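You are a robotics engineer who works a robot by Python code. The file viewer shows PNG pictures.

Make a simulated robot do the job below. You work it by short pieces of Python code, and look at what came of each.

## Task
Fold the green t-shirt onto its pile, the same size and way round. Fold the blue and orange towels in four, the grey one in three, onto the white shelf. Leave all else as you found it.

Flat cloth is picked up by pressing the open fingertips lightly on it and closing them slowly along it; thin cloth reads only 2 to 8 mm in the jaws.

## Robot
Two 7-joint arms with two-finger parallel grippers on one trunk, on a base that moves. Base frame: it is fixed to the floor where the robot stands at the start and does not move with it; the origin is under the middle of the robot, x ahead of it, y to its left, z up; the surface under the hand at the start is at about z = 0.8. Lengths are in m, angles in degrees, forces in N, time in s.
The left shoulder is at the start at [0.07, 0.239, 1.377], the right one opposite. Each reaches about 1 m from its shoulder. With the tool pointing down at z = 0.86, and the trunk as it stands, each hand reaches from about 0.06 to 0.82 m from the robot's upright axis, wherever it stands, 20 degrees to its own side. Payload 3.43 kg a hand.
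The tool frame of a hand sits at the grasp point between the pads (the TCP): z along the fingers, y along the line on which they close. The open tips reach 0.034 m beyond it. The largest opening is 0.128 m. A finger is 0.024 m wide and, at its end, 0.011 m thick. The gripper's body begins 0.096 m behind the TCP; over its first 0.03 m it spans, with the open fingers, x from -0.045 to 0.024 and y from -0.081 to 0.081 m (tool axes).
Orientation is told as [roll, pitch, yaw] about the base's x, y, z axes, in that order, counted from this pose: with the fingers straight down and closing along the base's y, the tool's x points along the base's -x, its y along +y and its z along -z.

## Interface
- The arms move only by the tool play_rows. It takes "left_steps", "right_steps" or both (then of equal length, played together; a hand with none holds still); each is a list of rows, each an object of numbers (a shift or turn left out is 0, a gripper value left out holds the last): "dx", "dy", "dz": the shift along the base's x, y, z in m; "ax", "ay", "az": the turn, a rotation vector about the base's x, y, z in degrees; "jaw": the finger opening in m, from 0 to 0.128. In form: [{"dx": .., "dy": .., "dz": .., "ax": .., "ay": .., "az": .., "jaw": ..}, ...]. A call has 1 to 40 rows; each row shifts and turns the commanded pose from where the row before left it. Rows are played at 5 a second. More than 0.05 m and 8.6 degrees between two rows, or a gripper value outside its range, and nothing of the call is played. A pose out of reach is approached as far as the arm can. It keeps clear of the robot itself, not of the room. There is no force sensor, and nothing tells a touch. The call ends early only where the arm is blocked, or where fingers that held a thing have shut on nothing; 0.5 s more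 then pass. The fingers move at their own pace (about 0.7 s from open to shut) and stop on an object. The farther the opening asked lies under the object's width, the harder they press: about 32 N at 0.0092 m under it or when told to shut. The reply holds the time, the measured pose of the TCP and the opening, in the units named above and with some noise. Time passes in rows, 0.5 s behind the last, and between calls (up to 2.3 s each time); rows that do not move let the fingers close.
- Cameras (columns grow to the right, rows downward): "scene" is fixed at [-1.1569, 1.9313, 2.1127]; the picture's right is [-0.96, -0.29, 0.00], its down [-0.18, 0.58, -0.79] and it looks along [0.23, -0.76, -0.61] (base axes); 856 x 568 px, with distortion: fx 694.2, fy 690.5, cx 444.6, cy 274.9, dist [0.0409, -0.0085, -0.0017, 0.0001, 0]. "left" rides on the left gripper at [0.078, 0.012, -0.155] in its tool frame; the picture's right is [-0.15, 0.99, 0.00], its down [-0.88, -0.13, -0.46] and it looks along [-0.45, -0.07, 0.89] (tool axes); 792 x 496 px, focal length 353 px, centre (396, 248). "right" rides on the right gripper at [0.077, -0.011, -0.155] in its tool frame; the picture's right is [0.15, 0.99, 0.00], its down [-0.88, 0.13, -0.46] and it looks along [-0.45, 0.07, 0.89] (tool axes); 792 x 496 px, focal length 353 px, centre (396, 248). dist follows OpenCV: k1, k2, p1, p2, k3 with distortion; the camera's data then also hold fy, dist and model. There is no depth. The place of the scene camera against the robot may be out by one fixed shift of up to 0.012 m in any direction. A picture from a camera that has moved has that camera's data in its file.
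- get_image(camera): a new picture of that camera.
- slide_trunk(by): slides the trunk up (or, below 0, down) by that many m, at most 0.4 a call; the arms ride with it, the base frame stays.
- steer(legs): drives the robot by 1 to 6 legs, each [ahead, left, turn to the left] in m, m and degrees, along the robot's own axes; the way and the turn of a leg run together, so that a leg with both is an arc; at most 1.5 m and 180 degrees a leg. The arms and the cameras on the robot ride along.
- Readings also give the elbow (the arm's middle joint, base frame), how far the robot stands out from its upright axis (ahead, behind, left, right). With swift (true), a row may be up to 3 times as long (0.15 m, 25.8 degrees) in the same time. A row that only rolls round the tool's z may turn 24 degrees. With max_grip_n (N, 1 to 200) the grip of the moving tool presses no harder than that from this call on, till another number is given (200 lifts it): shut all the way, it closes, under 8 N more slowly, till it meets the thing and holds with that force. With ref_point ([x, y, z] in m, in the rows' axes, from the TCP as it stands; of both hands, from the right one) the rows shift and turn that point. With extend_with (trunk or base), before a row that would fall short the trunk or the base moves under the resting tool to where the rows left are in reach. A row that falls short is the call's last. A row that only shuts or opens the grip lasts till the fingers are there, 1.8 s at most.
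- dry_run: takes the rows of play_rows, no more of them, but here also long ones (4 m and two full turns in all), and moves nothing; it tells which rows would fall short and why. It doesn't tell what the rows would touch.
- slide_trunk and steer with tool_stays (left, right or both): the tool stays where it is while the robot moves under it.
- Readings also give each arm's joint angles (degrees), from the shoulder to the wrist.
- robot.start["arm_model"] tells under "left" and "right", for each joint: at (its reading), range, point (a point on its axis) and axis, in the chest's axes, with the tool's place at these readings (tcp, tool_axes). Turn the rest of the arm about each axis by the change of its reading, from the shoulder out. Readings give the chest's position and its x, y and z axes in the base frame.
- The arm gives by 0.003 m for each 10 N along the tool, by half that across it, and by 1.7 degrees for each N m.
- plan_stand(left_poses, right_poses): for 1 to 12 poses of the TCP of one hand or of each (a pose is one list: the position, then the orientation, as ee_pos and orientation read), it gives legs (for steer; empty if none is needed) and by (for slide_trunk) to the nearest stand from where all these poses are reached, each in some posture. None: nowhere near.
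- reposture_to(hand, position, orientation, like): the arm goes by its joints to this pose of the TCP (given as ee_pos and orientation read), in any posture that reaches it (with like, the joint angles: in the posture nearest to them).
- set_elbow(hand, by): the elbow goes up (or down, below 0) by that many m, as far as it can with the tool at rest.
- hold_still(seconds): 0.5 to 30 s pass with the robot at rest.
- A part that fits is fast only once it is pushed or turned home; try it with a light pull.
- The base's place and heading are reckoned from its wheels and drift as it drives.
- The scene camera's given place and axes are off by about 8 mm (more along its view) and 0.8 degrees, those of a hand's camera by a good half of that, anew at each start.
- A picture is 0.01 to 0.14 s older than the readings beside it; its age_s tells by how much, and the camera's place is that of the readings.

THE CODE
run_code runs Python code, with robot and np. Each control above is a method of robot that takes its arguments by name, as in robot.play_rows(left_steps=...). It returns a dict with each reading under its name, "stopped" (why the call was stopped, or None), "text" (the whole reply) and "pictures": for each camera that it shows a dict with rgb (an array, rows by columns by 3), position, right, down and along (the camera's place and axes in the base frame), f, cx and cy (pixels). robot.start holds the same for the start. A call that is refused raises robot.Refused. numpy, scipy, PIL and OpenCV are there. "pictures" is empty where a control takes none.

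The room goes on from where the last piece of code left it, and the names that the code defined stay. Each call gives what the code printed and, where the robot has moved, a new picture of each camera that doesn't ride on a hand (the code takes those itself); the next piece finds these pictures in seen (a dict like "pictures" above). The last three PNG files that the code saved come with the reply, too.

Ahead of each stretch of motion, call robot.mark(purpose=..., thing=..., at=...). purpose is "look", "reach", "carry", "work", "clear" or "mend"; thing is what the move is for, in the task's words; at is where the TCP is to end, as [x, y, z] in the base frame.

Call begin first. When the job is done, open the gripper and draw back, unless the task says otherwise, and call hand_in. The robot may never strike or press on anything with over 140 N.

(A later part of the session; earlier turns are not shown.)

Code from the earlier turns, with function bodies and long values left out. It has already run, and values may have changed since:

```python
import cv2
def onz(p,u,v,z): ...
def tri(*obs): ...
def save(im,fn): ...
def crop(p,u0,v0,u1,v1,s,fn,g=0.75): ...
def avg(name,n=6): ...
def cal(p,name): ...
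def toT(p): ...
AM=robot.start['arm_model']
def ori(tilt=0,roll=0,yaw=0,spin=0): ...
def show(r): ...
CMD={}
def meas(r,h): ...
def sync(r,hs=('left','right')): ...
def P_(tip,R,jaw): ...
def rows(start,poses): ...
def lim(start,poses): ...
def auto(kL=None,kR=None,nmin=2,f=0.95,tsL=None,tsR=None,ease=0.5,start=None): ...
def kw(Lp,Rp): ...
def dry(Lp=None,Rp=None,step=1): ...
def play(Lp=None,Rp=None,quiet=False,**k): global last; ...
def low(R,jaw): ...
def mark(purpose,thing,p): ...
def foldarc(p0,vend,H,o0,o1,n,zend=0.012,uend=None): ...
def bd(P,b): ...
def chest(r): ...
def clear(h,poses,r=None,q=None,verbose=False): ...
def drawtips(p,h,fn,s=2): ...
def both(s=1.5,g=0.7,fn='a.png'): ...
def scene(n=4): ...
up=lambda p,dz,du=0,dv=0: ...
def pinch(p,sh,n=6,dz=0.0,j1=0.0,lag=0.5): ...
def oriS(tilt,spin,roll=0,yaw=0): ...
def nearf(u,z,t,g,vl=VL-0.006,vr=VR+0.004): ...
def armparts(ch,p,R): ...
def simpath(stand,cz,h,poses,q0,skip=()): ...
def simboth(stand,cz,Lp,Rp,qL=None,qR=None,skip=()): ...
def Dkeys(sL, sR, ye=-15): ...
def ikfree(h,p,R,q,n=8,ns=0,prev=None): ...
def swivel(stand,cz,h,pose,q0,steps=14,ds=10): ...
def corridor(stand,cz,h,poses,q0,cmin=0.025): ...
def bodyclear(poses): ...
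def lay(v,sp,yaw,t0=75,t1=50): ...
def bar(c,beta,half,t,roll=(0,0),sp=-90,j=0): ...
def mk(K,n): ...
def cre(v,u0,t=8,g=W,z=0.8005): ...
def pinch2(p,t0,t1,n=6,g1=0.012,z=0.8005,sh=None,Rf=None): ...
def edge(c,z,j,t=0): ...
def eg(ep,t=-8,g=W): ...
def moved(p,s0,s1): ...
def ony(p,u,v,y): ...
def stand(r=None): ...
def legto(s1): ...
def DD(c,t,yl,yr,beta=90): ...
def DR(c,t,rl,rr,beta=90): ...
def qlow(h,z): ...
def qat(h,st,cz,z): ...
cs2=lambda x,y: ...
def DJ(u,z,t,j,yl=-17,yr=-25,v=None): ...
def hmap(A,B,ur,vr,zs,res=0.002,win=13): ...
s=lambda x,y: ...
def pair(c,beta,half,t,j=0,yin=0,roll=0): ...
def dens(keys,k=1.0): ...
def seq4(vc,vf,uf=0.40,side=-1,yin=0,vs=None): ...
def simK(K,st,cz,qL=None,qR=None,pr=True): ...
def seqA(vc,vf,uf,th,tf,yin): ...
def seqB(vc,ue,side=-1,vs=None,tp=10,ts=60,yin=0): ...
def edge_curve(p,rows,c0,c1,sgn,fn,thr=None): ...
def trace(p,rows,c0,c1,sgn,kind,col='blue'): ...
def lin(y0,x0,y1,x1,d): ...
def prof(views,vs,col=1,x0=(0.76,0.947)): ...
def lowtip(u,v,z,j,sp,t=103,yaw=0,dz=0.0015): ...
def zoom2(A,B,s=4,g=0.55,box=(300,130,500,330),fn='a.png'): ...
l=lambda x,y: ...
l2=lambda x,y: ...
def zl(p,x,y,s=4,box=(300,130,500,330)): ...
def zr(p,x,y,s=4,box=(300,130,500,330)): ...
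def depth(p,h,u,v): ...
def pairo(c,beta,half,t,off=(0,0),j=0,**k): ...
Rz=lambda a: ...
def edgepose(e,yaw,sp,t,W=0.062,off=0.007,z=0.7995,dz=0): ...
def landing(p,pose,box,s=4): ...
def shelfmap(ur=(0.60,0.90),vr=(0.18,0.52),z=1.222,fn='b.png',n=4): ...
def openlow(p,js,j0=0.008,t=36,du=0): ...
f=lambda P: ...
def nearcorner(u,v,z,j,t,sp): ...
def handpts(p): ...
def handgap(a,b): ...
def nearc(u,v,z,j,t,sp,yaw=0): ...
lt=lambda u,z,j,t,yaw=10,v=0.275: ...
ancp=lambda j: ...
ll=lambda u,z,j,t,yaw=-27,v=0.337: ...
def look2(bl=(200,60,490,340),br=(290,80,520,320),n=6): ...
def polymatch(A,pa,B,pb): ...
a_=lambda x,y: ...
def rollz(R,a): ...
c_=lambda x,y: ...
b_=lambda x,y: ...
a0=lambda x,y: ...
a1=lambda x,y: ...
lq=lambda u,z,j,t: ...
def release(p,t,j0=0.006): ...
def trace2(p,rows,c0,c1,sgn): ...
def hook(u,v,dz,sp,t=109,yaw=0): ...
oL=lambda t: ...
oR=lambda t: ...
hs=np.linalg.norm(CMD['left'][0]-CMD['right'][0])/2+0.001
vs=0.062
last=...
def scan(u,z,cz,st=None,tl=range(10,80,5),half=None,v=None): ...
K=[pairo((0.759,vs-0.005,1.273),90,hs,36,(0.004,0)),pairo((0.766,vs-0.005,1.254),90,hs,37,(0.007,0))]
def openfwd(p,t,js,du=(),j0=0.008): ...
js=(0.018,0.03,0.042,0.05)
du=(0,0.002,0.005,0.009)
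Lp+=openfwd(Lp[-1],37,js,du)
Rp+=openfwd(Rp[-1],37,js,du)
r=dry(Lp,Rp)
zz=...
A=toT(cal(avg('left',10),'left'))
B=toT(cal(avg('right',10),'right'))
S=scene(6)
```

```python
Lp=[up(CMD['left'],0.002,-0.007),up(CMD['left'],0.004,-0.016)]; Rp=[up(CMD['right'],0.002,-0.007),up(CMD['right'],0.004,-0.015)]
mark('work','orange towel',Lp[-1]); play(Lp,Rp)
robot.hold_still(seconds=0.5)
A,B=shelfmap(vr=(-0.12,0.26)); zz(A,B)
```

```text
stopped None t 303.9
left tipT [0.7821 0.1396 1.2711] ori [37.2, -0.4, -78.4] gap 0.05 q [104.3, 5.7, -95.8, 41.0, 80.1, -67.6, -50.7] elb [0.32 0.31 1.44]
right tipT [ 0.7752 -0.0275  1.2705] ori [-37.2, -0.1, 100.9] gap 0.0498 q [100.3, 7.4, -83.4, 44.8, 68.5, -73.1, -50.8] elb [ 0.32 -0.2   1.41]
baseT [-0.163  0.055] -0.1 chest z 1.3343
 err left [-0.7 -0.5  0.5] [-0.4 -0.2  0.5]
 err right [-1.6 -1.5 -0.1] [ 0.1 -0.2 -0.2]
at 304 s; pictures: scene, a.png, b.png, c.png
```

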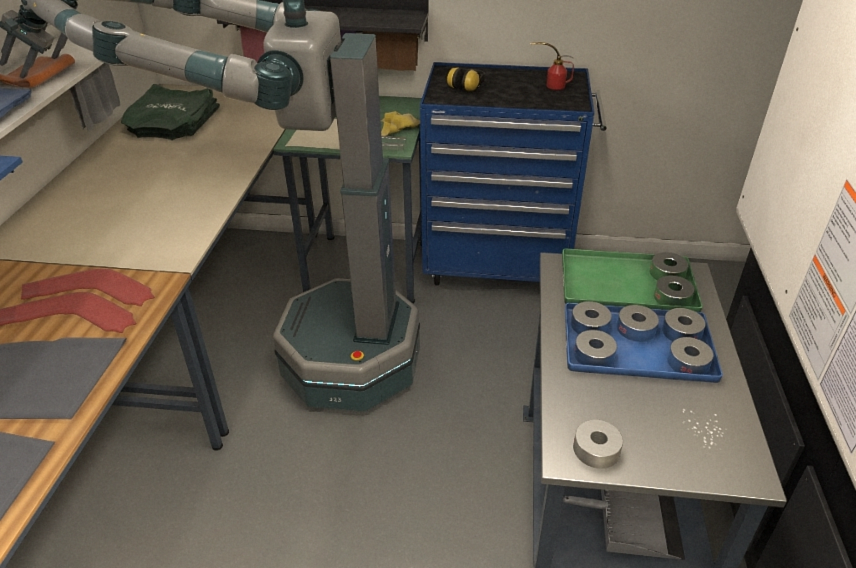

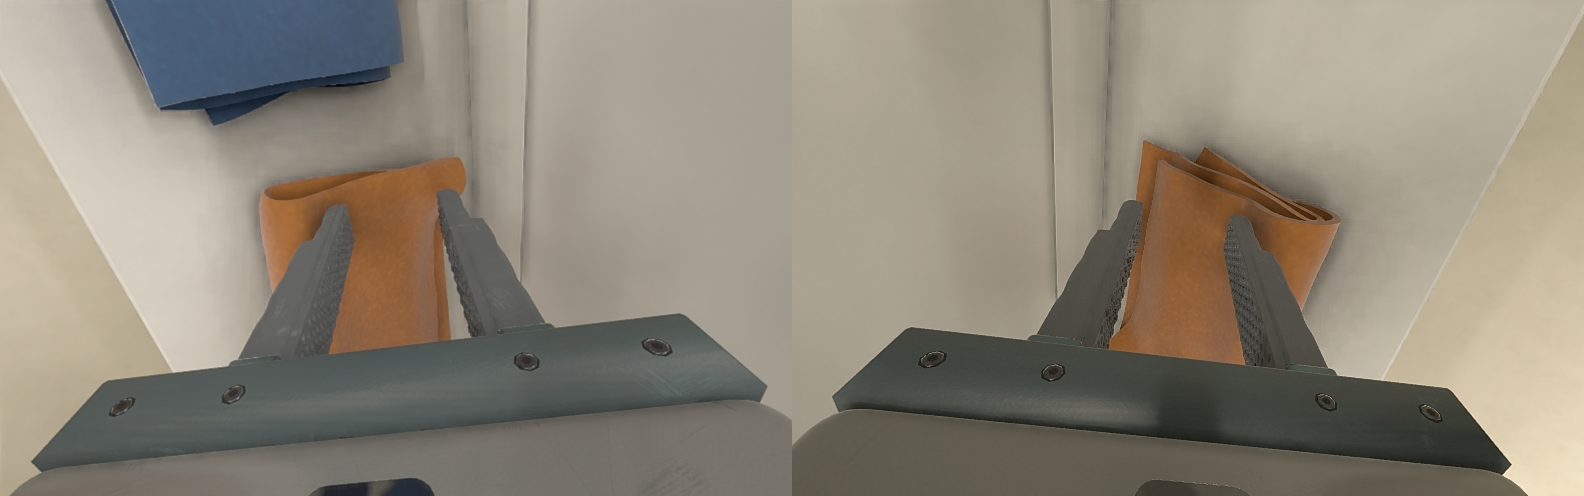

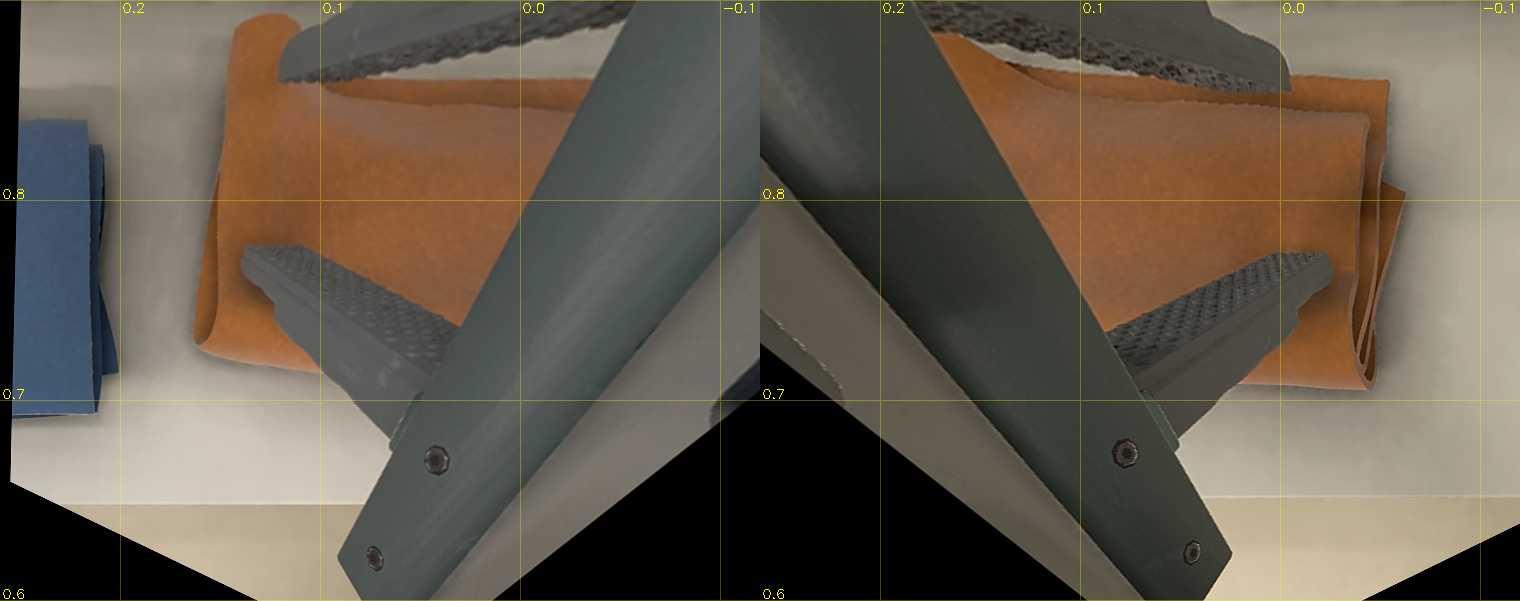

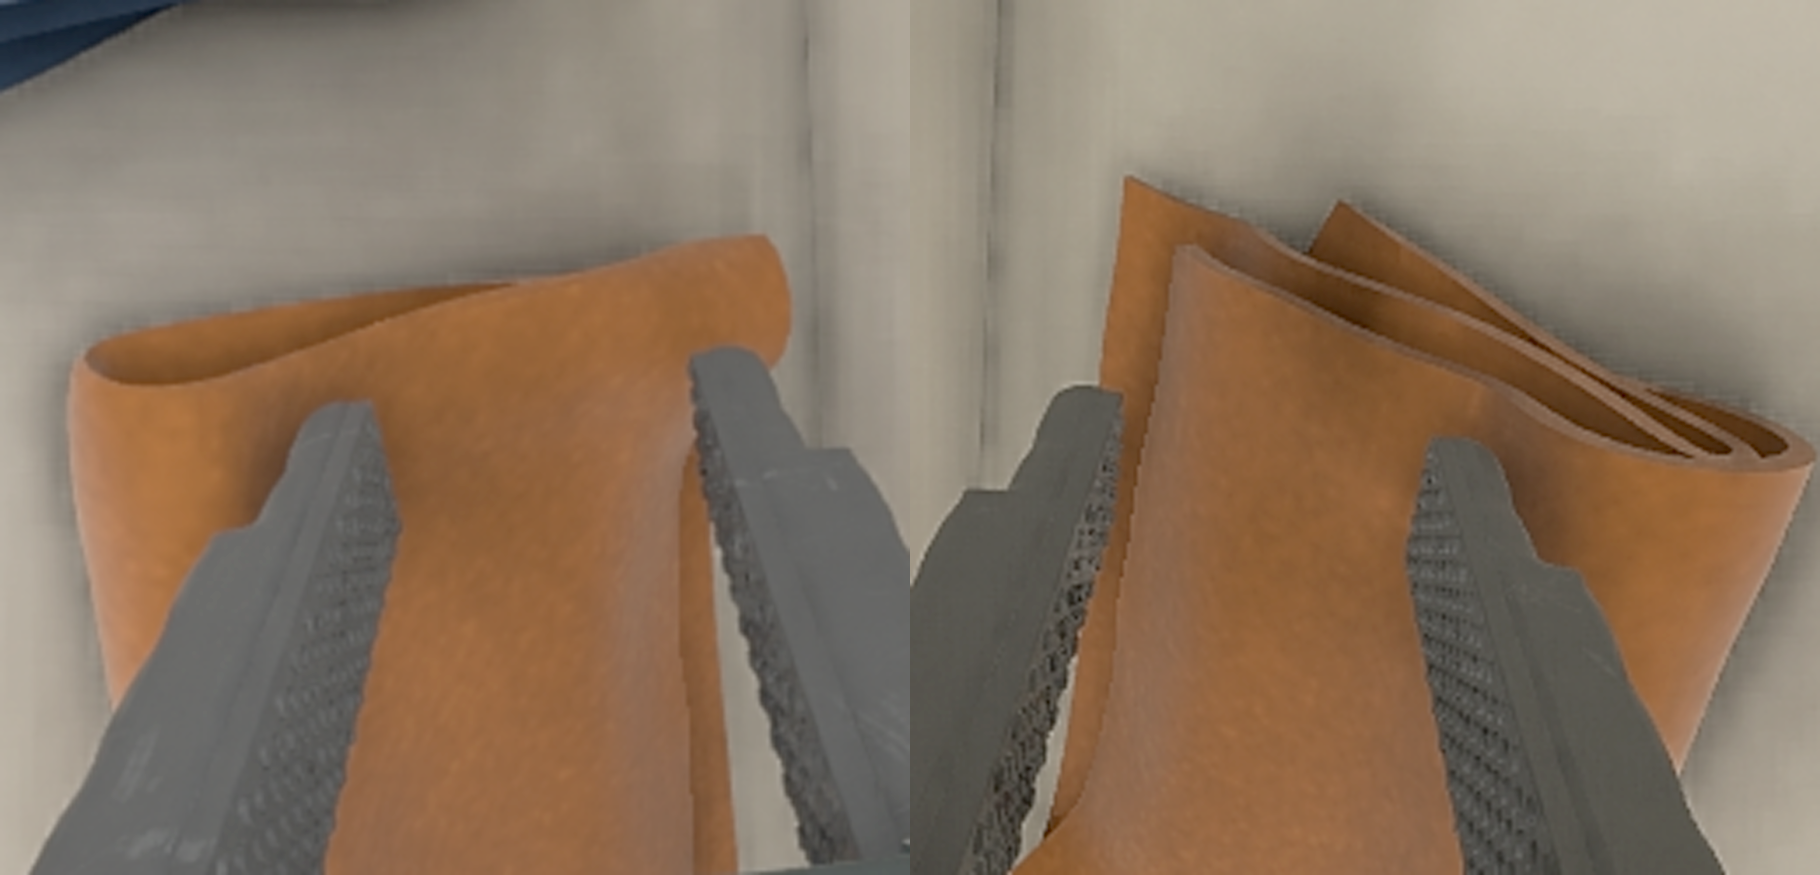

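```python
print(AM['left']['range'],AM['right']['range'])
def sideR(h,t,a,toe): 
    s=1 if h=='left' else -1
    return ori(t,-s*a,-s*toe,-s*179.9)
for cz in (1.334,1.26):
  for toe in (15,25):
    for t in (45,50,55,60):
        kL=[P_((0.80,0.145,1.31),ori(t-4,0,-toe/2,-135),0.047),P_((0.858,0.13,1.23),sideR('left',t,5,toe),0.047)]
        kR=[P_((0.79,-0.04,1.31),ori(t-4,0,toe/2,135),0.047),P_((0.838,-0.035,1.23),sideR('right',t,5,toe),0.047)]
        Lp,Rp=auto(kL,kR,nmin=6)
        a,b,d=simboth(stand(),cz,Lp,Rp,skip=('table',)); print(cz,toe,t,len(Lp),a[:2],b[:2],d,a[3][-1].round(),b[3][-1].round())
```

```text
[[-66.0, 170.0], [-23.0, 147.0], [-147.0, 147.0], [2.0, 144.0], [-164.0, 164.0], [-115.0, 115.0], [-172.0, 172.0]] [[-66.0, 170.0], [-23.0, 147.0], [-147.0, 147.0], [2.0, 144.0], [-164.0, 164.0], [-115.0, 115.0], [-172.0, 172.0]]
1.334 15 45 16 ((-17, 4, 12), (0.063, 'body', 'white', 15)) ((-10, 4, 15), (0.063, 'body', 'white', 15)) 0.169 [  95.   -4.  -76.    8.   85.  -52. -170.] [  94.    1.  -74.   19.   79.  -54. -170.]
1.334 15 50 16 ((-10, 4, 15), (0.052, 'body', 'white', 15)) ((8, 7, 15), (0.052, 'body', 'white', 15)) 0.169 [  93.   -1.  -77.   14.   83.  -47. -170.] [  92.    9.  -78.   36.   74.  -49. -164.]
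1.334 15 55 16 ((8, 4, 15), (0.04, 'body', 'white', 15)) ((15, 4, 0), (0.04, 'body', 'white', 15)) 0.169 [  92.    7.  -83.   33.   77.  -41. -163.] [  91.   13.  -83.   45.   70.  -43. -154.]
1.334 15 60 16 ((14, 4, 0), (0.029, 'body', 'white', 15)) ((16, 4, 0), (0.029, 'body', 'white', 15)) 0.168 [  92.   11.  -91.   42.   72.  -34. -151.] [  92.   16.  -90.   51.   65.  -36. -144.]
1.334 25 45 17 ((-13, 4, 16), (0.063, 'body', 'white', 16)) ((-11, 4, 16), (0.063, 'body', 'white', 16)) 0.169 [  93.    4.  -74.   21.   87.  -53. -170.] [  93.    2.  -70.   16.   86.  -55. -170.]
1.334 25 50 17 ((-11, 4, 16), (0.052, 'body', 'white', 16)) ((-10, 4, 16), (0.052, 'body', 'white', 16)) 0.169 [  92.    4.  -73.   21.   88.  -49. -170.] [  92.    8.  -74.   27.   87.  -50. -170.]
1.334 25 55 17 ((-10, 4, 16), (0.04, 'body', 'white', 16)) ((-10, 7, 16), (0.04, 'body', 'white', 16)) 0.169 [  91.    5.  -74.   22.   90.  -43. -170.] [  90.   13.  -79.   38.   86.  -43. -170.]
1.334 25 60 17 ((-10, 7, 16), (0.029, 'body', 'white', 16)) ((-10, 7, 16), (0.029, 'body', 'white', 16)) 0.169 [  90.   11.  -80.   34.   89.  -35. -170.] [  89.   17.  -82.   46.   83.  -35. -170.]
1.26 15 45 16 ((-17, 4, 2), (0.063, 'body', 'white', 15)) ((-15, 4, 12), (0.063, 'body', 'white', 15)) 0.169 [ 100.   -5.  -76.    5.   86.  -56. -170.] [ 100.   -4.  -69.    7.   78.  -58. -170.]
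1.26 15 50 16 ((-11, 4, 15), (0.052, 'body', 'white', 15)) ((-2, 4, 0), (0.052, 'body', 'white', 15)) 0.169 [  99.   -4.  -74.    8.   83.  -51. -170.] [  97.    5.  -73.   28.   75.  -55. -170.]
1.26 15 55 16 ((-5, 4, 0), (0.04, 'body', 'white', 15)) ((0, 4, 0), (0.04, 'body', 'white', 15)) 0.169 [  97.    4.  -78.   25.   78.  -47. -170.] [  96.   11.  -78.   40.   72.  -49. -160.]
1.26 15 60 16 ((-2, 4, 0), (0.029, 'body', 'white', 15)) ((2, 4, 0), (0.029, 'body', 'white', 15)) 0.168 [  96.   10.  -84.   38.   74.  -40. -158.] [  96.   15.  -83.   48.   68.  -43. -151.]
1.26 25 45 17 ((-17, 4, 3), (0.063, 'body', 'white', 16)) ((-15, 4, 10), (0.063, 'body', 'white', 16)) 0.169 [  99.   -3.  -71.    5.   90.  -59. -170.] [  98.    3.  -68.   18.   84.  -60. -170.]
1.26 25 50 17 ((-12, 4, 15), (0.052, 'body', 'white', 16)) ((-10, 4, 16), (0.052, 'body', 'white', 16)) 0.169 [  98.   -1.  -69.    9.   90.  -53. -170.] [  98.    2.  -68.   14.   87.  -55. -170.]
1.26 25 55 17 ((-10, 4, 16), (0.04, 'body', 'white', 16)) ((-10, 7, 16), (0.04, 'body', 'white', 16)) 0.169 [  97.    1.  -69.   13.   90.  -49. -170.] [  95.   10.  -74.   33.   86.  -49. -170.]
1.26 25 60 17 ((-10, 7, 16), (0.029, 'body', 'white', 16)) ((-10, 7, 16), (0.029, 'body', 'white', 16)) 0.169 [  94.    8.  -76.   29.   89.  -42. -170.] [  94.   15.  -77.   42.   83.  -42. -170.]
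at 304 s; pictures: none, as the robot has not moved
```

```python
def sideR(h,t,a,toe): 
    s=1 if h=='left' else -1
    return ori(t,-s*a,-s*toe,0)
for st in ((-0.06,0.02,0),(-0.04,0.02,0)):
  for toe in (12,20):
    for t in (25,30,35,40):
        Lp=[P_((0.858,0.13,1.228),sideR('left',t,5,toe),0.047)]; Rp=[P_((0.838,-0.035,1.228),sideR('right',t,5,toe),0.047)]
        a,b,d=simboth(st,1.334,Lp,Rp,qL=[100,10,-90,50,75,-60,30],qR=[100,10,-85,50,70,-60,30],skip=('table',)); print(st,toe,t,a[:2],b[:2],d,a[3][-1].round(),b[3][-1].round(),handgap(P_((0.858,0.113,1.228),Lp[0][1],0.01),P_((0.838,-0.018,1.228),Rp[0][1],0.01)))
A=toT(cal(avg('left',10),'left')); B=toT(cal(avg('right',10),'right'))
crop(B,310,120,560,380,5,'a.png',0.55); crop(A,245,135,500,380,5,'b.png',0.55)
```

```text
(-0.06, 0.02, 0) 12 25 ((-3, 4, 0), (0.037, 'body', 'wall', 0)) ((8, 4, 0), (0.057, 'body', 'wall', 0)) 0.177 [ 99.   3. -82.  22.  87. -76.   8.] [ 98.   4. -80.  33.  82. -77.  19.] 0.009
(-0.06, 0.02, 0) 12 30 ((16, 4, 0), (0.048, 'body', 'wall', 0)) ((21, 4, 0), (0.068, 'body', 'wall', 0)) 0.178 [ 98.  11. -83.  41.  84. -71.  19.] [ 97.   9. -81.  46.  79. -73.  27.] 0.012
(-0.06, 0.02, 0) 12 35 ((26, 4, 0), (0.06, 'body', 'wall', 0)) ((31, 4, 0), (0.08, 'body', 'wall', 0)) 0.179 [ 97.  16. -84.  51.  80. -66.  26.] [ 96.  13. -82.  56.  75. -69.  34.] 0.016
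(-0.06, 0.02, 0) 12 40 ((34, 4, 0), (0.071, 'body', 'wall', 0)) ((38, 4, 0), (0.074, 'cam', 'white', 0)) 0.18 [ 96.  20. -85.  59.  76. -62.  33.] [ 95.  16. -83.  63.  70. -65.  40.] 0.02
(-0.06, 0.02, 0) 20 25 ((-15, 4, 0), (0.024, 'body', 'wall', 0)) ((5, 4, 0), (0.044, 'body', 'wall', 0)) 0.181 [ 99.  -1. -80.  10.  90. -77.  -8.] [ 98.   3. -79.  30.  85. -77.   8.] 0.018
(-0.06, 0.02, 0) 20 30 ((12, 4, 0), (0.035, 'body', 'wall', 0)) ((19, 4, 0), (0.055, 'body', 'wall', 0)) 0.183 [ 97.  11. -81.  37.  88. -71.   7.] [ 96.  10. -79.  44.  83. -73.  16.] 0.025
(-0.06, 0.02, 0) 20 35 ((23, 4, 0), (0.046, 'body', 'wall', 0)) ((29, 4, 0), (0.066, 'body', 'wall', 0)) 0.184 [ 96.  16. -82.  48.  85. -66.  14.] [ 95.  14. -80.  54.  79. -68.  22.] 0.033
(-0.06, 0.02, 0) 20 40 ((32, 4, 0), (0.057, 'body', 'wall', 0)) ((37, 4, 0), (0.074, 'cam', 'white', 0)) 0.185 [ 95.  20. -83.  57.  81. -61.  20.] [ 94.  18. -81.  62.  75. -63.  28.] 0.039
(-0.04, 0.02, 0) 12 25 ((14, 4, 0), (0.037, 'body', 'wall', 0)) ((20, 4, 0), (0.057, 'body', 'wall', 0)) 0.177 [ 99.  10. -84.  39.  87. -76.  18.] [ 98.   8. -81.  45.  82. -78.  26.] 0.009
(-0.04, 0.02, 0) 12 30 ((25, 4, 0), (0.048, 'body', 'wall', 0)) ((30, 4, 0), (0.068, 'body', 'wall', 0)) 0.178 [ 98.  16. -84.  50.  83. -72.  25.] [ 97.  13. -82.  55.  78. -74.  32.] 0.012
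(-0.04, 0.02, 0) 12 35 ((34, 4, 0), (0.06, 'body', 'wall', 0)) ((38, 4, 0), (0.08, 'body', 'wall', 0)) 0.179 [ 97.  19. -85.  59.  79. -67.  31.] [ 96.  16. -82.  63.  74. -70.  38.] 0.016
(-0.04, 0.02, 0) 12 40 ((41, 4, 0), (0.071, 'body', 'wall', 0)) ((42, 2, 0), (0.074, 'cam', 'white', 0)) 0.18 [ 96.  22. -86.  66.  74. -62.  37.] [ 95.  19. -84.  69.  69. -66.  44.] 0.02
(-0.04, 0.02, 0) 20 25 ((10, 4, 0), (0.024, 'body', 'wall', 0)) ((18, 4, 0), (0.044, 'body', 'wall', 0)) 0.181 [ 98.  10. -82.  35.  89. -77.   7.] [ 97.   9. -80.  43.  85. -78.  15.] 0.018
(-0.04, 0.02, 0) 20 30 ((23, 4, 0), (0.035, 'body', 'wall', 0)) ((28, 4, 0), (0.055, 'body', 'wall', 0)) 0.183 [ 97.  16. -83.  48.  87. -71.  14.] [ 96.  13. -80.  53.  82. -73.  22.] 0.025
(-0.04, 0.02, 0) 20 35 ((32, 4, 0), (0.046, 'body', 'wall', 0)) ((36, 4, 0), (0.066, 'body', 'wall', 0)) 0.184 [ 96.  20. -83.  57.  84. -66.  19.] [ 95.  17. -81.  61.  78. -68.  27.] 0.033
(-0.04, 0.02, 0) 20 40 ((39, 4, 0), (0.057, 'body', 'wall', 0)) ((43, 4, 0), (0.074, 'cam', 'white', 0)) 0.185 [ 95.  23. -84.  64.  80. -61.  25.] [ 94.  20. -81.  68.  74. -64.  32.] 0.039
at 304 s; pictures: a.png, b.png
```

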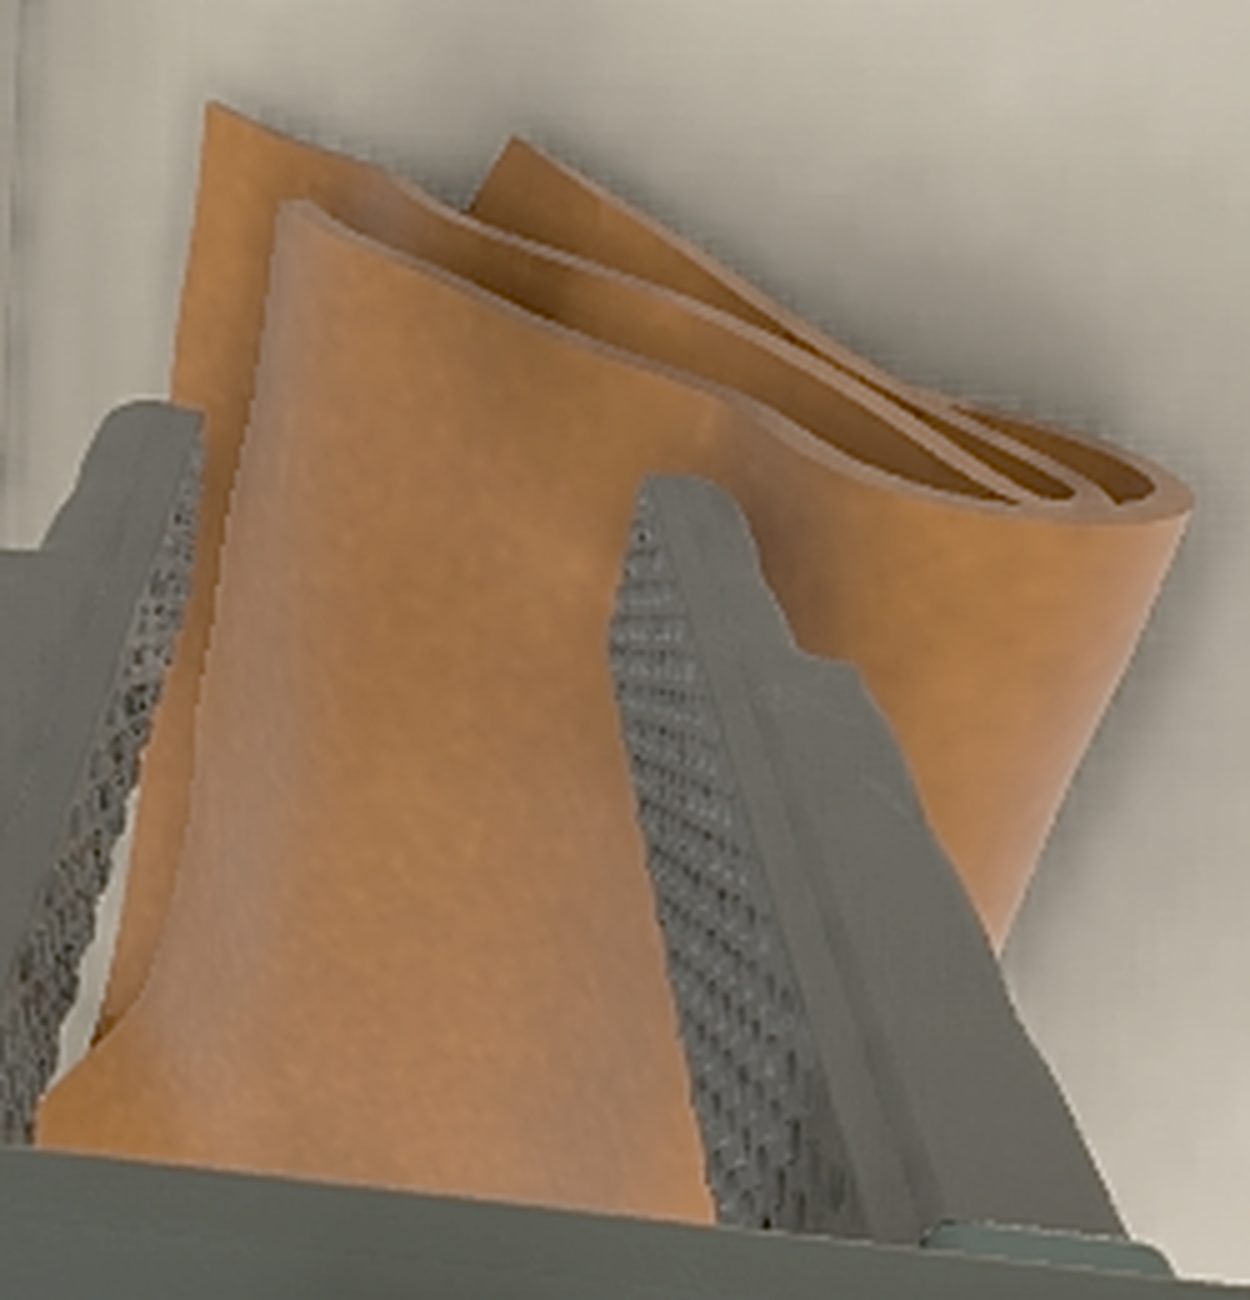

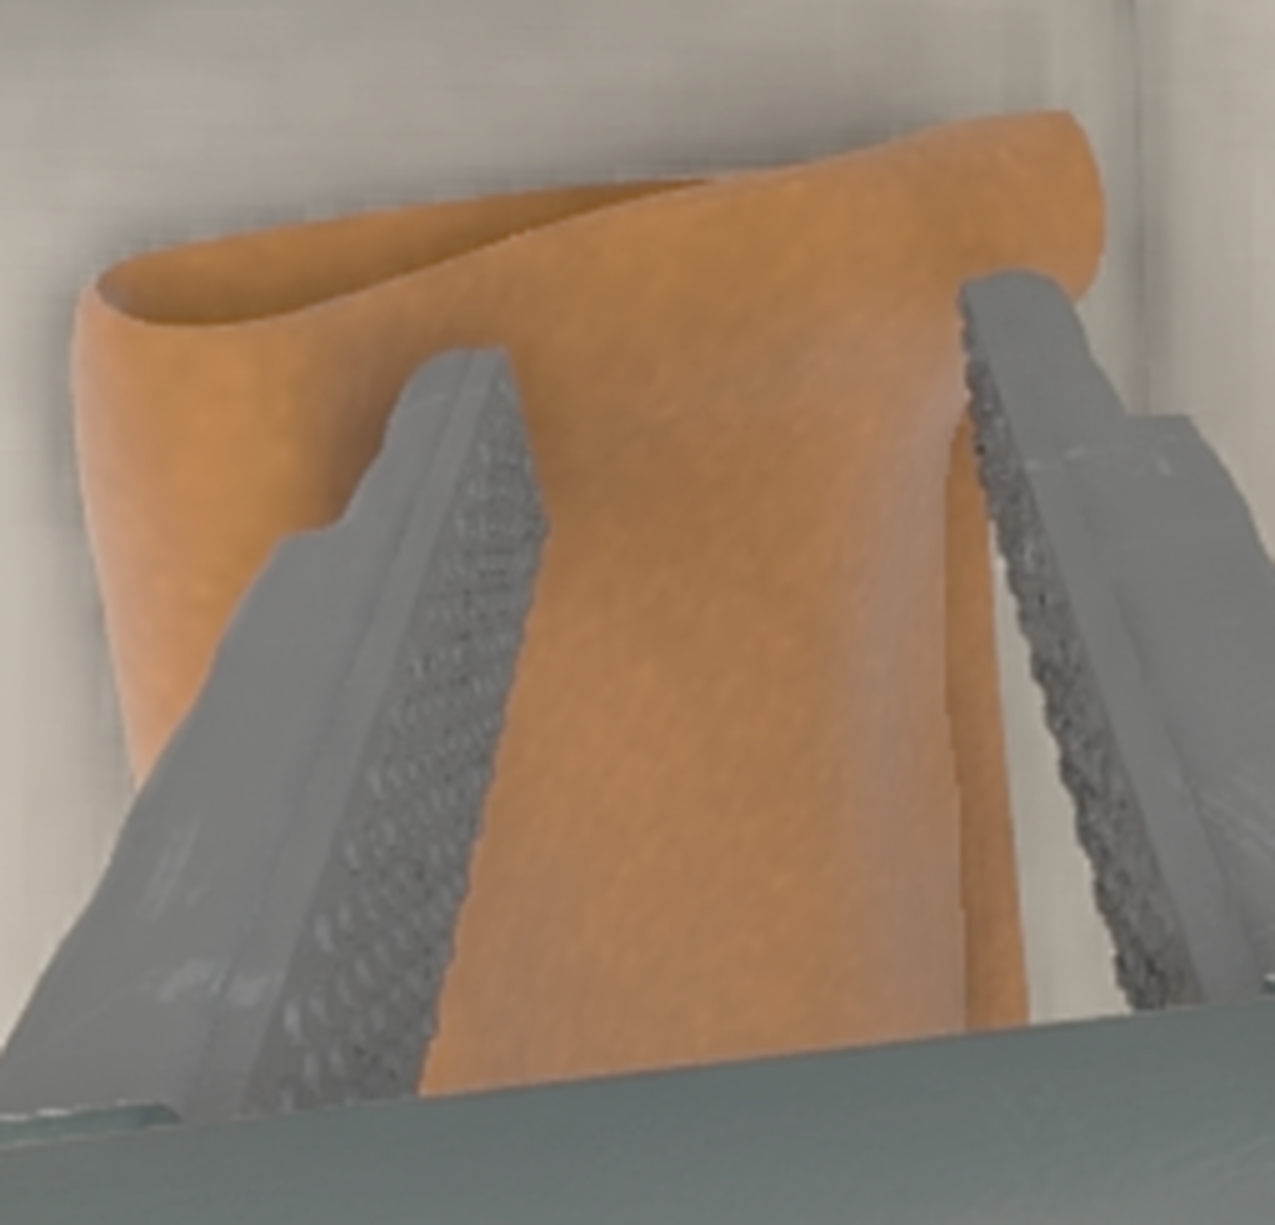

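```python
A1,B1=A,B
s0=stand(); s1=(-0.052,0.045,s0[2])
hL=P_((0.846,0.142,1.30),sideR('left',35,5,15),0.05); hR=P_((0.832,-0.042,1.30),sideR('right',35,5,15),0.05)
bL,bR=moved(hL,s1,s0),moved(hR,s1,s0)
kL=[P_((0.765,0.152,1.30),ori(37,0,-3,-75),0.05),bL]; kR=[P_((0.757,-0.038,1.30),ori(37,0,3,75),0.05),bR]
Lp,Rp=auto(kL,kR,nmin=6,ease=0.3)
print(len(Lp),[handgap(a,b) for a,b in zip(Lp,Rp)])
a,b,d=simboth(stand(),1.334,Lp,Rp,skip=('table',)); print(a[:2],b[:2],d,a[3][-1].round(),b[3][-1].round())
r=dry(Lp,Rp); print(legto(s1))
if 'every row' in r['text'] and min(handgap(a,b) for a,b in zip(Lp,Rp))>0.02:
    mark('mend','orange towel',hL); play(Lp,Rp)
    if not last['stopped']:
        last=robot.steer(legs=[legto(s1)]); show(last); sync(last)
        A,B=shelfmap(ur=(0.66,0.92),vr=(-0.12,0.26))
```

```text
12 [0.078, 0.077, 0.066, 0.056, 0.048, 0.043, 0.041, 0.043, 0.047, 0.054, 0.063, 0.071]
((14, 4, 0), (0.121, 'body', 'white', 0)) ((17, 4, 0), (0.122, 'body', 'white', 0)) 0.18 [ 99.  15. -75.  52.  77. -75.  23.] [ 95.  15. -66.  56.  70. -80.  26.]
every row is in reach
[0.11073944544993908, -0.009456802817899597, 0.0]
stopped None t 308.2
left tipT [0.7357 0.1517 1.2995] ori [-6.1, -34.8, 0.3] gap 0.05 q [105.0, 17.1, -88.5, 55.4, 87.4, -69.1, 27.6] elb [0.31 0.39 1.44]
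right tipT [ 0.7205 -0.0335  1.3003] ori [5.9, -34.9, 22.5] gap 0.0498 q [97.7, 17.6, -71.4, 60.4, 73.4, -78.5, 28.7] elb [ 0.32 -0.28  1.4 ]
baseT [-0.163  0.055] -0.1 chest z 1.3354
 err left [ 0.4  0.  -0.5] [0.  0.  0.7]
 err right [-0.8 -1.1  0.3] [-0.1 -0.1 -0.2]
stopped None t 310.6
left tipT [0.8482 0.1417 1.3003] ori [-6.1, -34.9, 0.3] gap 0.05 q [105.0, 17.1, -88.6, 55.5, 87.3, -69.0, 27.7] elb [0.42 0.38 1.44]
right tipT [ 0.8334 -0.0441  1.301 ] ori [6.0, -34.8, 22.5] gap 0.0498 q [97.7, 17.6, -71.3, 60.2, 73.5, -78.6, 28.5] elb [ 0.43 -0.29  1.4 ]
baseT [-0.051  0.05 ] -0.3 chest z 1.3354
at 311 s; pictures: scene, a.png, b.png
```

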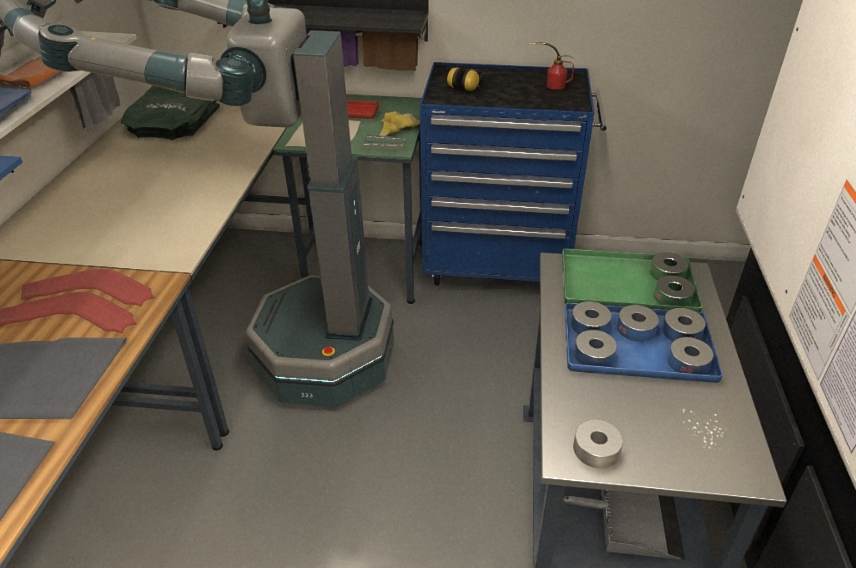

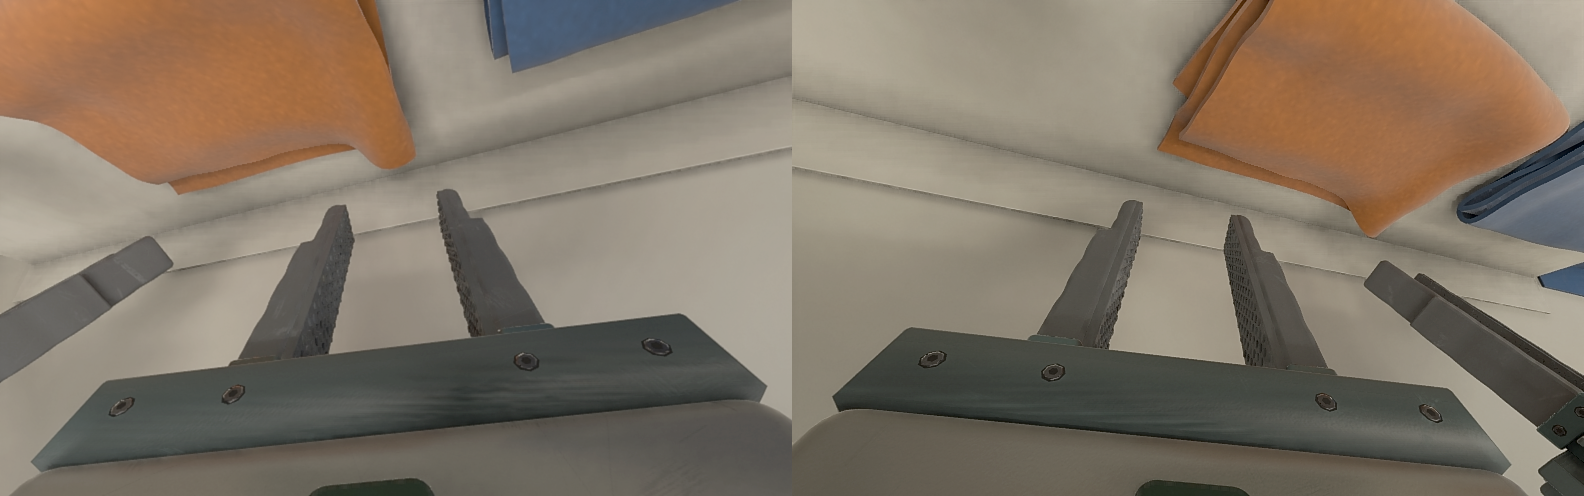

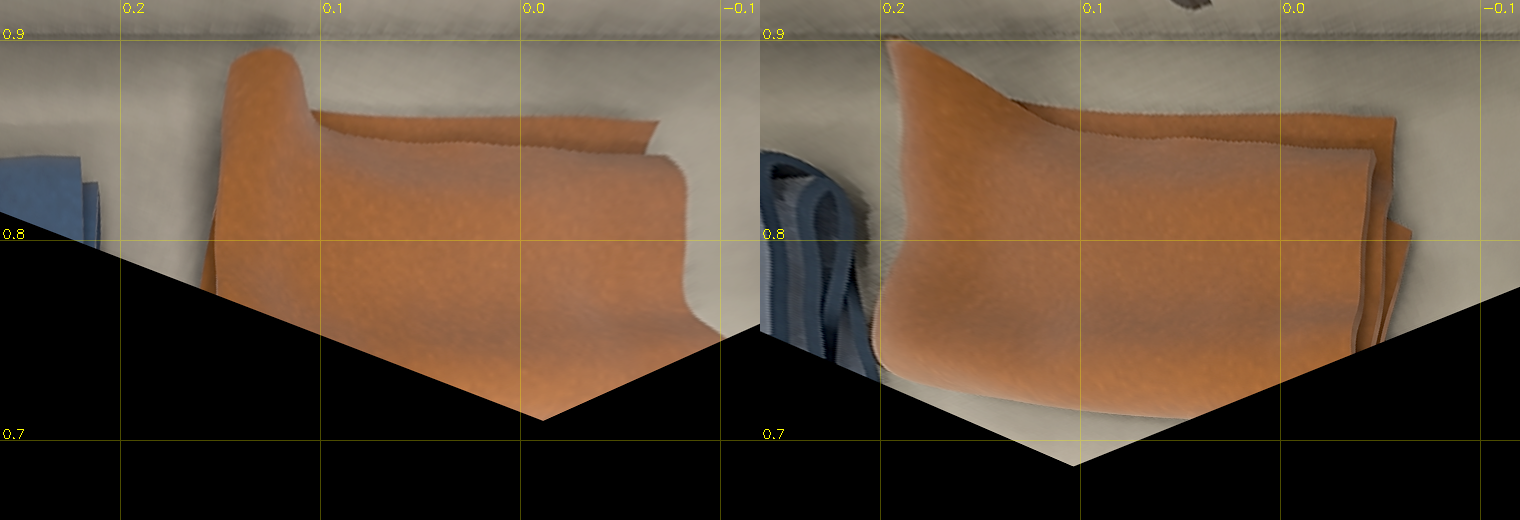

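```python
A=toT(cal(avg('left',10),'left')); B=toT(cal(avg('right',10),'right'))
print('tube',tri((A,393,168),(B,584,237)), tri((A,393,168),(A1,465,178)))
print('L3',tri((A,178,194),(B,367,149)))
print('L4',tri((A,163,184),(B,389,140)), onz(B,389,140,1.228))
print('L2',onz(B,381,83,1.224))
def sidepose(h,e,t=35,a=5,toe=15,W=0.048,off=0.007,z=1.2165):
    "e: point of the side edge (u of the fingertip centre); outer finger off the edge"
    R=sideR(h,t,a,toe); s=1 if h=='left' else -1
    f=-s*R[:,1]*np.sign(R[1,1]); f=np.array([f[0],f[1],0]); f/=np.linalg.norm(f)
    c=np.array([e[0],e[1],0])+f*(W/2-off); c[2]=z+low(R,W)
    return P_(c,R,W),f
gL,fL=sidepose('left',(0.858,0.150),W=0.056); gR,fR=sidepose('right',(0.842,-0.057),W=0.05)
print(gL[0],fL,gR[0],fR)
a=landing(A,gL,(280,40,520,260),4); b=landing(B,gR,(280,40,520,260),4)
save(np.hstack([a,b]),'a.png')
```

```text
tube (array([0.8552, 0.139 , 1.2583]), [0.0004, 0.0004]) (array([0.8319, 0.1484, 1.28  ]), [0.0001, 0.0001])
L3 (array([ 0.8527, -0.0582,  1.2293]), [0.0002, 0.0002])
L4 (array([ 0.8331, -0.0489,  1.2354]), [0.0002, 0.0002]) [ 0.84022967 -0.04628826  1.228     ]
L2 [ 0.80296454 -0.06563933  1.224     ]
[0.8525648  0.12971556 1.2267558 ] [-0.25881905 -0.96592583  0.        ] [ 0.83734126 -0.03961334  1.22649433] [-0.25881905  0.96592583  0.        ]
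at 311 s; pictures: a.png
```

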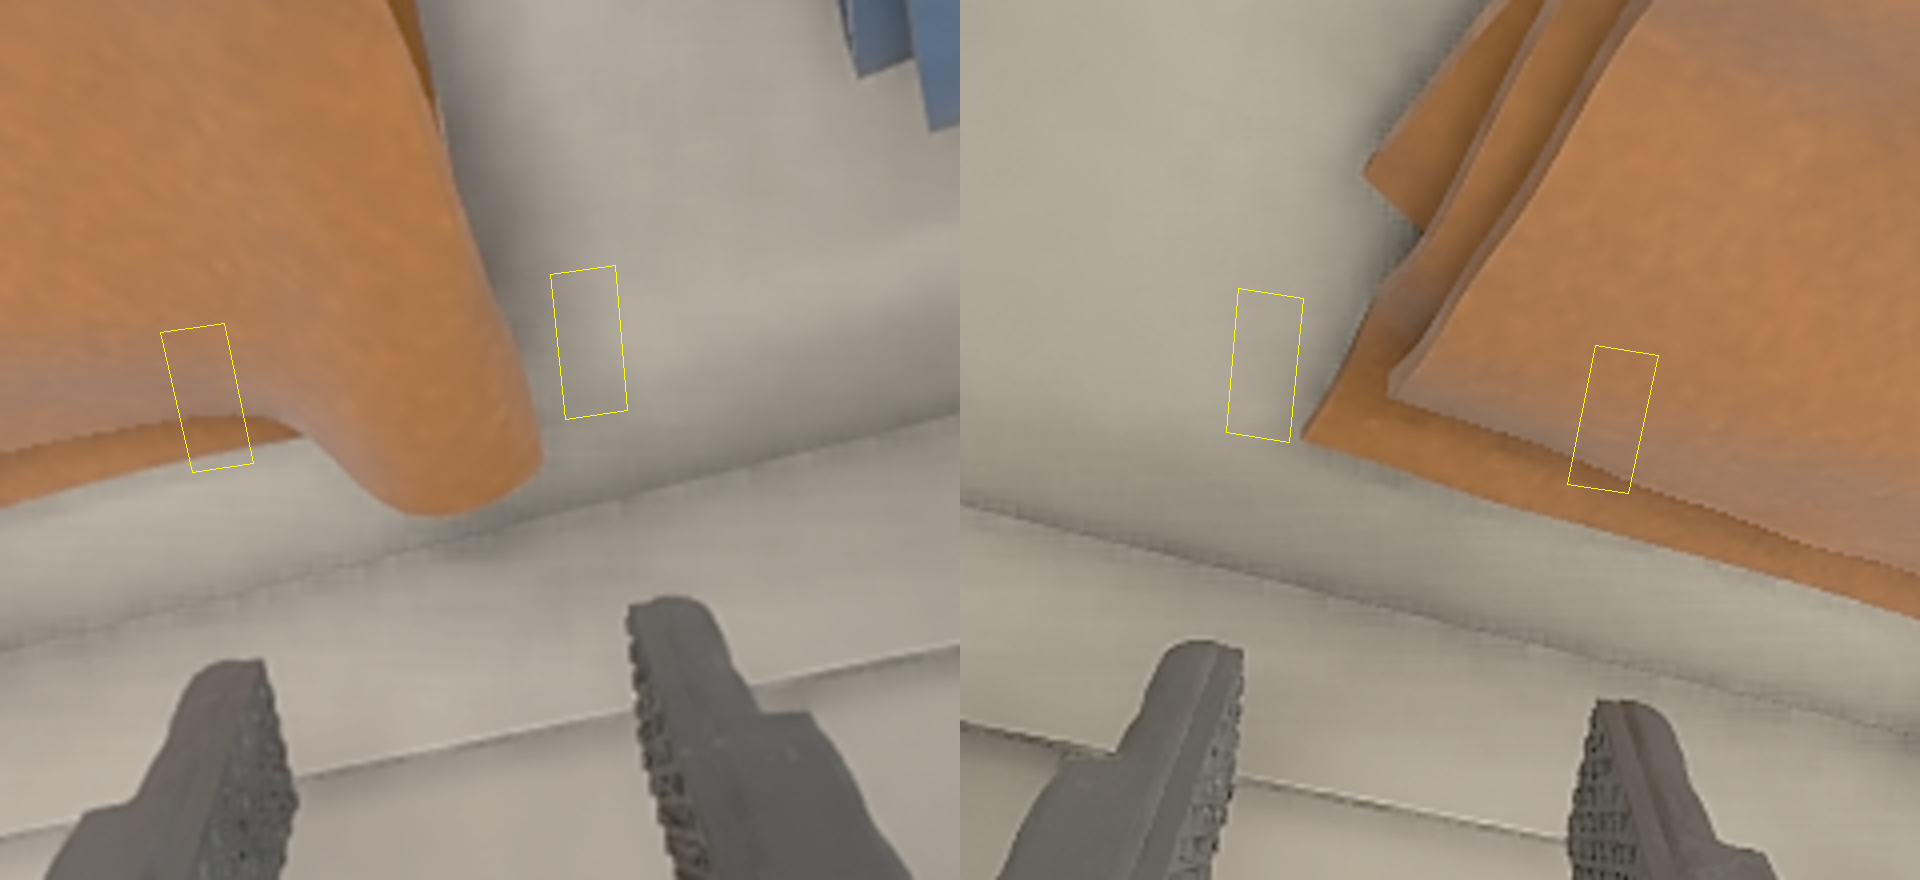

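```python
gR,fR=sidepose('right',(0.840,-0.058),t=35,a=5,toe=9,W=0.05,z=1.2168)
RL=sideR('left',35,3,18); gL=P_((0.843,0.131,1.2325+low(RL,0.056)),RL,0.056)
Lp,Rp=auto([up(gL,0.025),gL],[up(gR,0.03),gR],nmin=5)
Rq=pinch2(gR,5,9,n=6,g1=0.018,z=1.2168,sh=fR,Rf=lambda a:sideR('right',35,a,9))
Lq=[P_(gL[0],gL[1],j) for j in (0.05,0.043,0.036,0.029,0.022,0.016,0)]
Lp+=Lq; Rp+=Rq
print([handgap(a,b) for a,b in zip(Lp,Rp)])
a,b,d=simboth(stand(),1.335,Lp,Rp,skip=('table',)); print(a[:2],b[:2],d)
r=dry(Lp,Rp)
if 'every row' in r['text'] and min(handgap(a,b) for a,b in zip(Lp,Rp))>0.015:
    mark('mend','orange towel',Rp[-1]); play(Lp,Rp)
    A,B=shelfmap(ur=(0.66,0.92),vr=(-0.12,0.26)); zz(A,B)
```

```text
[0.063, 0.054, 0.051, 0.051, 0.052, 0.051, 0.049, 0.048, 0.047, 0.046, 0.045, 0.045]
((28, 4, 0), (0.066, 'body', 'wall', 11)) ((32, 4, 0), (0.082, 'body', 'wall', 0)) 0.171
every row is in reach
stopped None t 317.8
left tipT [0.8421 0.1301 1.241 ] ori [-4.2, -34.9, -4.7] gap 0.0076 q [100.3, 18.7, -88.9, 60.9, 83.9, -65.5, 27.6] elb [0.43 0.39 1.41]
right tipT [ 0.8349 -0.0242  1.2318] ori [11.3, -34.8, 13.4] gap 0.007 q [91.1, 17.8, -71.4, 65.2, 67.8, -74.2, 40.1] elb [ 0.43 -0.29  1.35]
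baseT [-0.051  0.05 ] -0.3 chest z 1.3354
 err left [-0.9 -0.9 -0.4] [-0.4  0.2 -0.2]
 err right [0.2 0.2 5.1] [ 0.3 -0.3 -0.2]
at 318 s; pictures: scene, a.png, b.png, c.png
```

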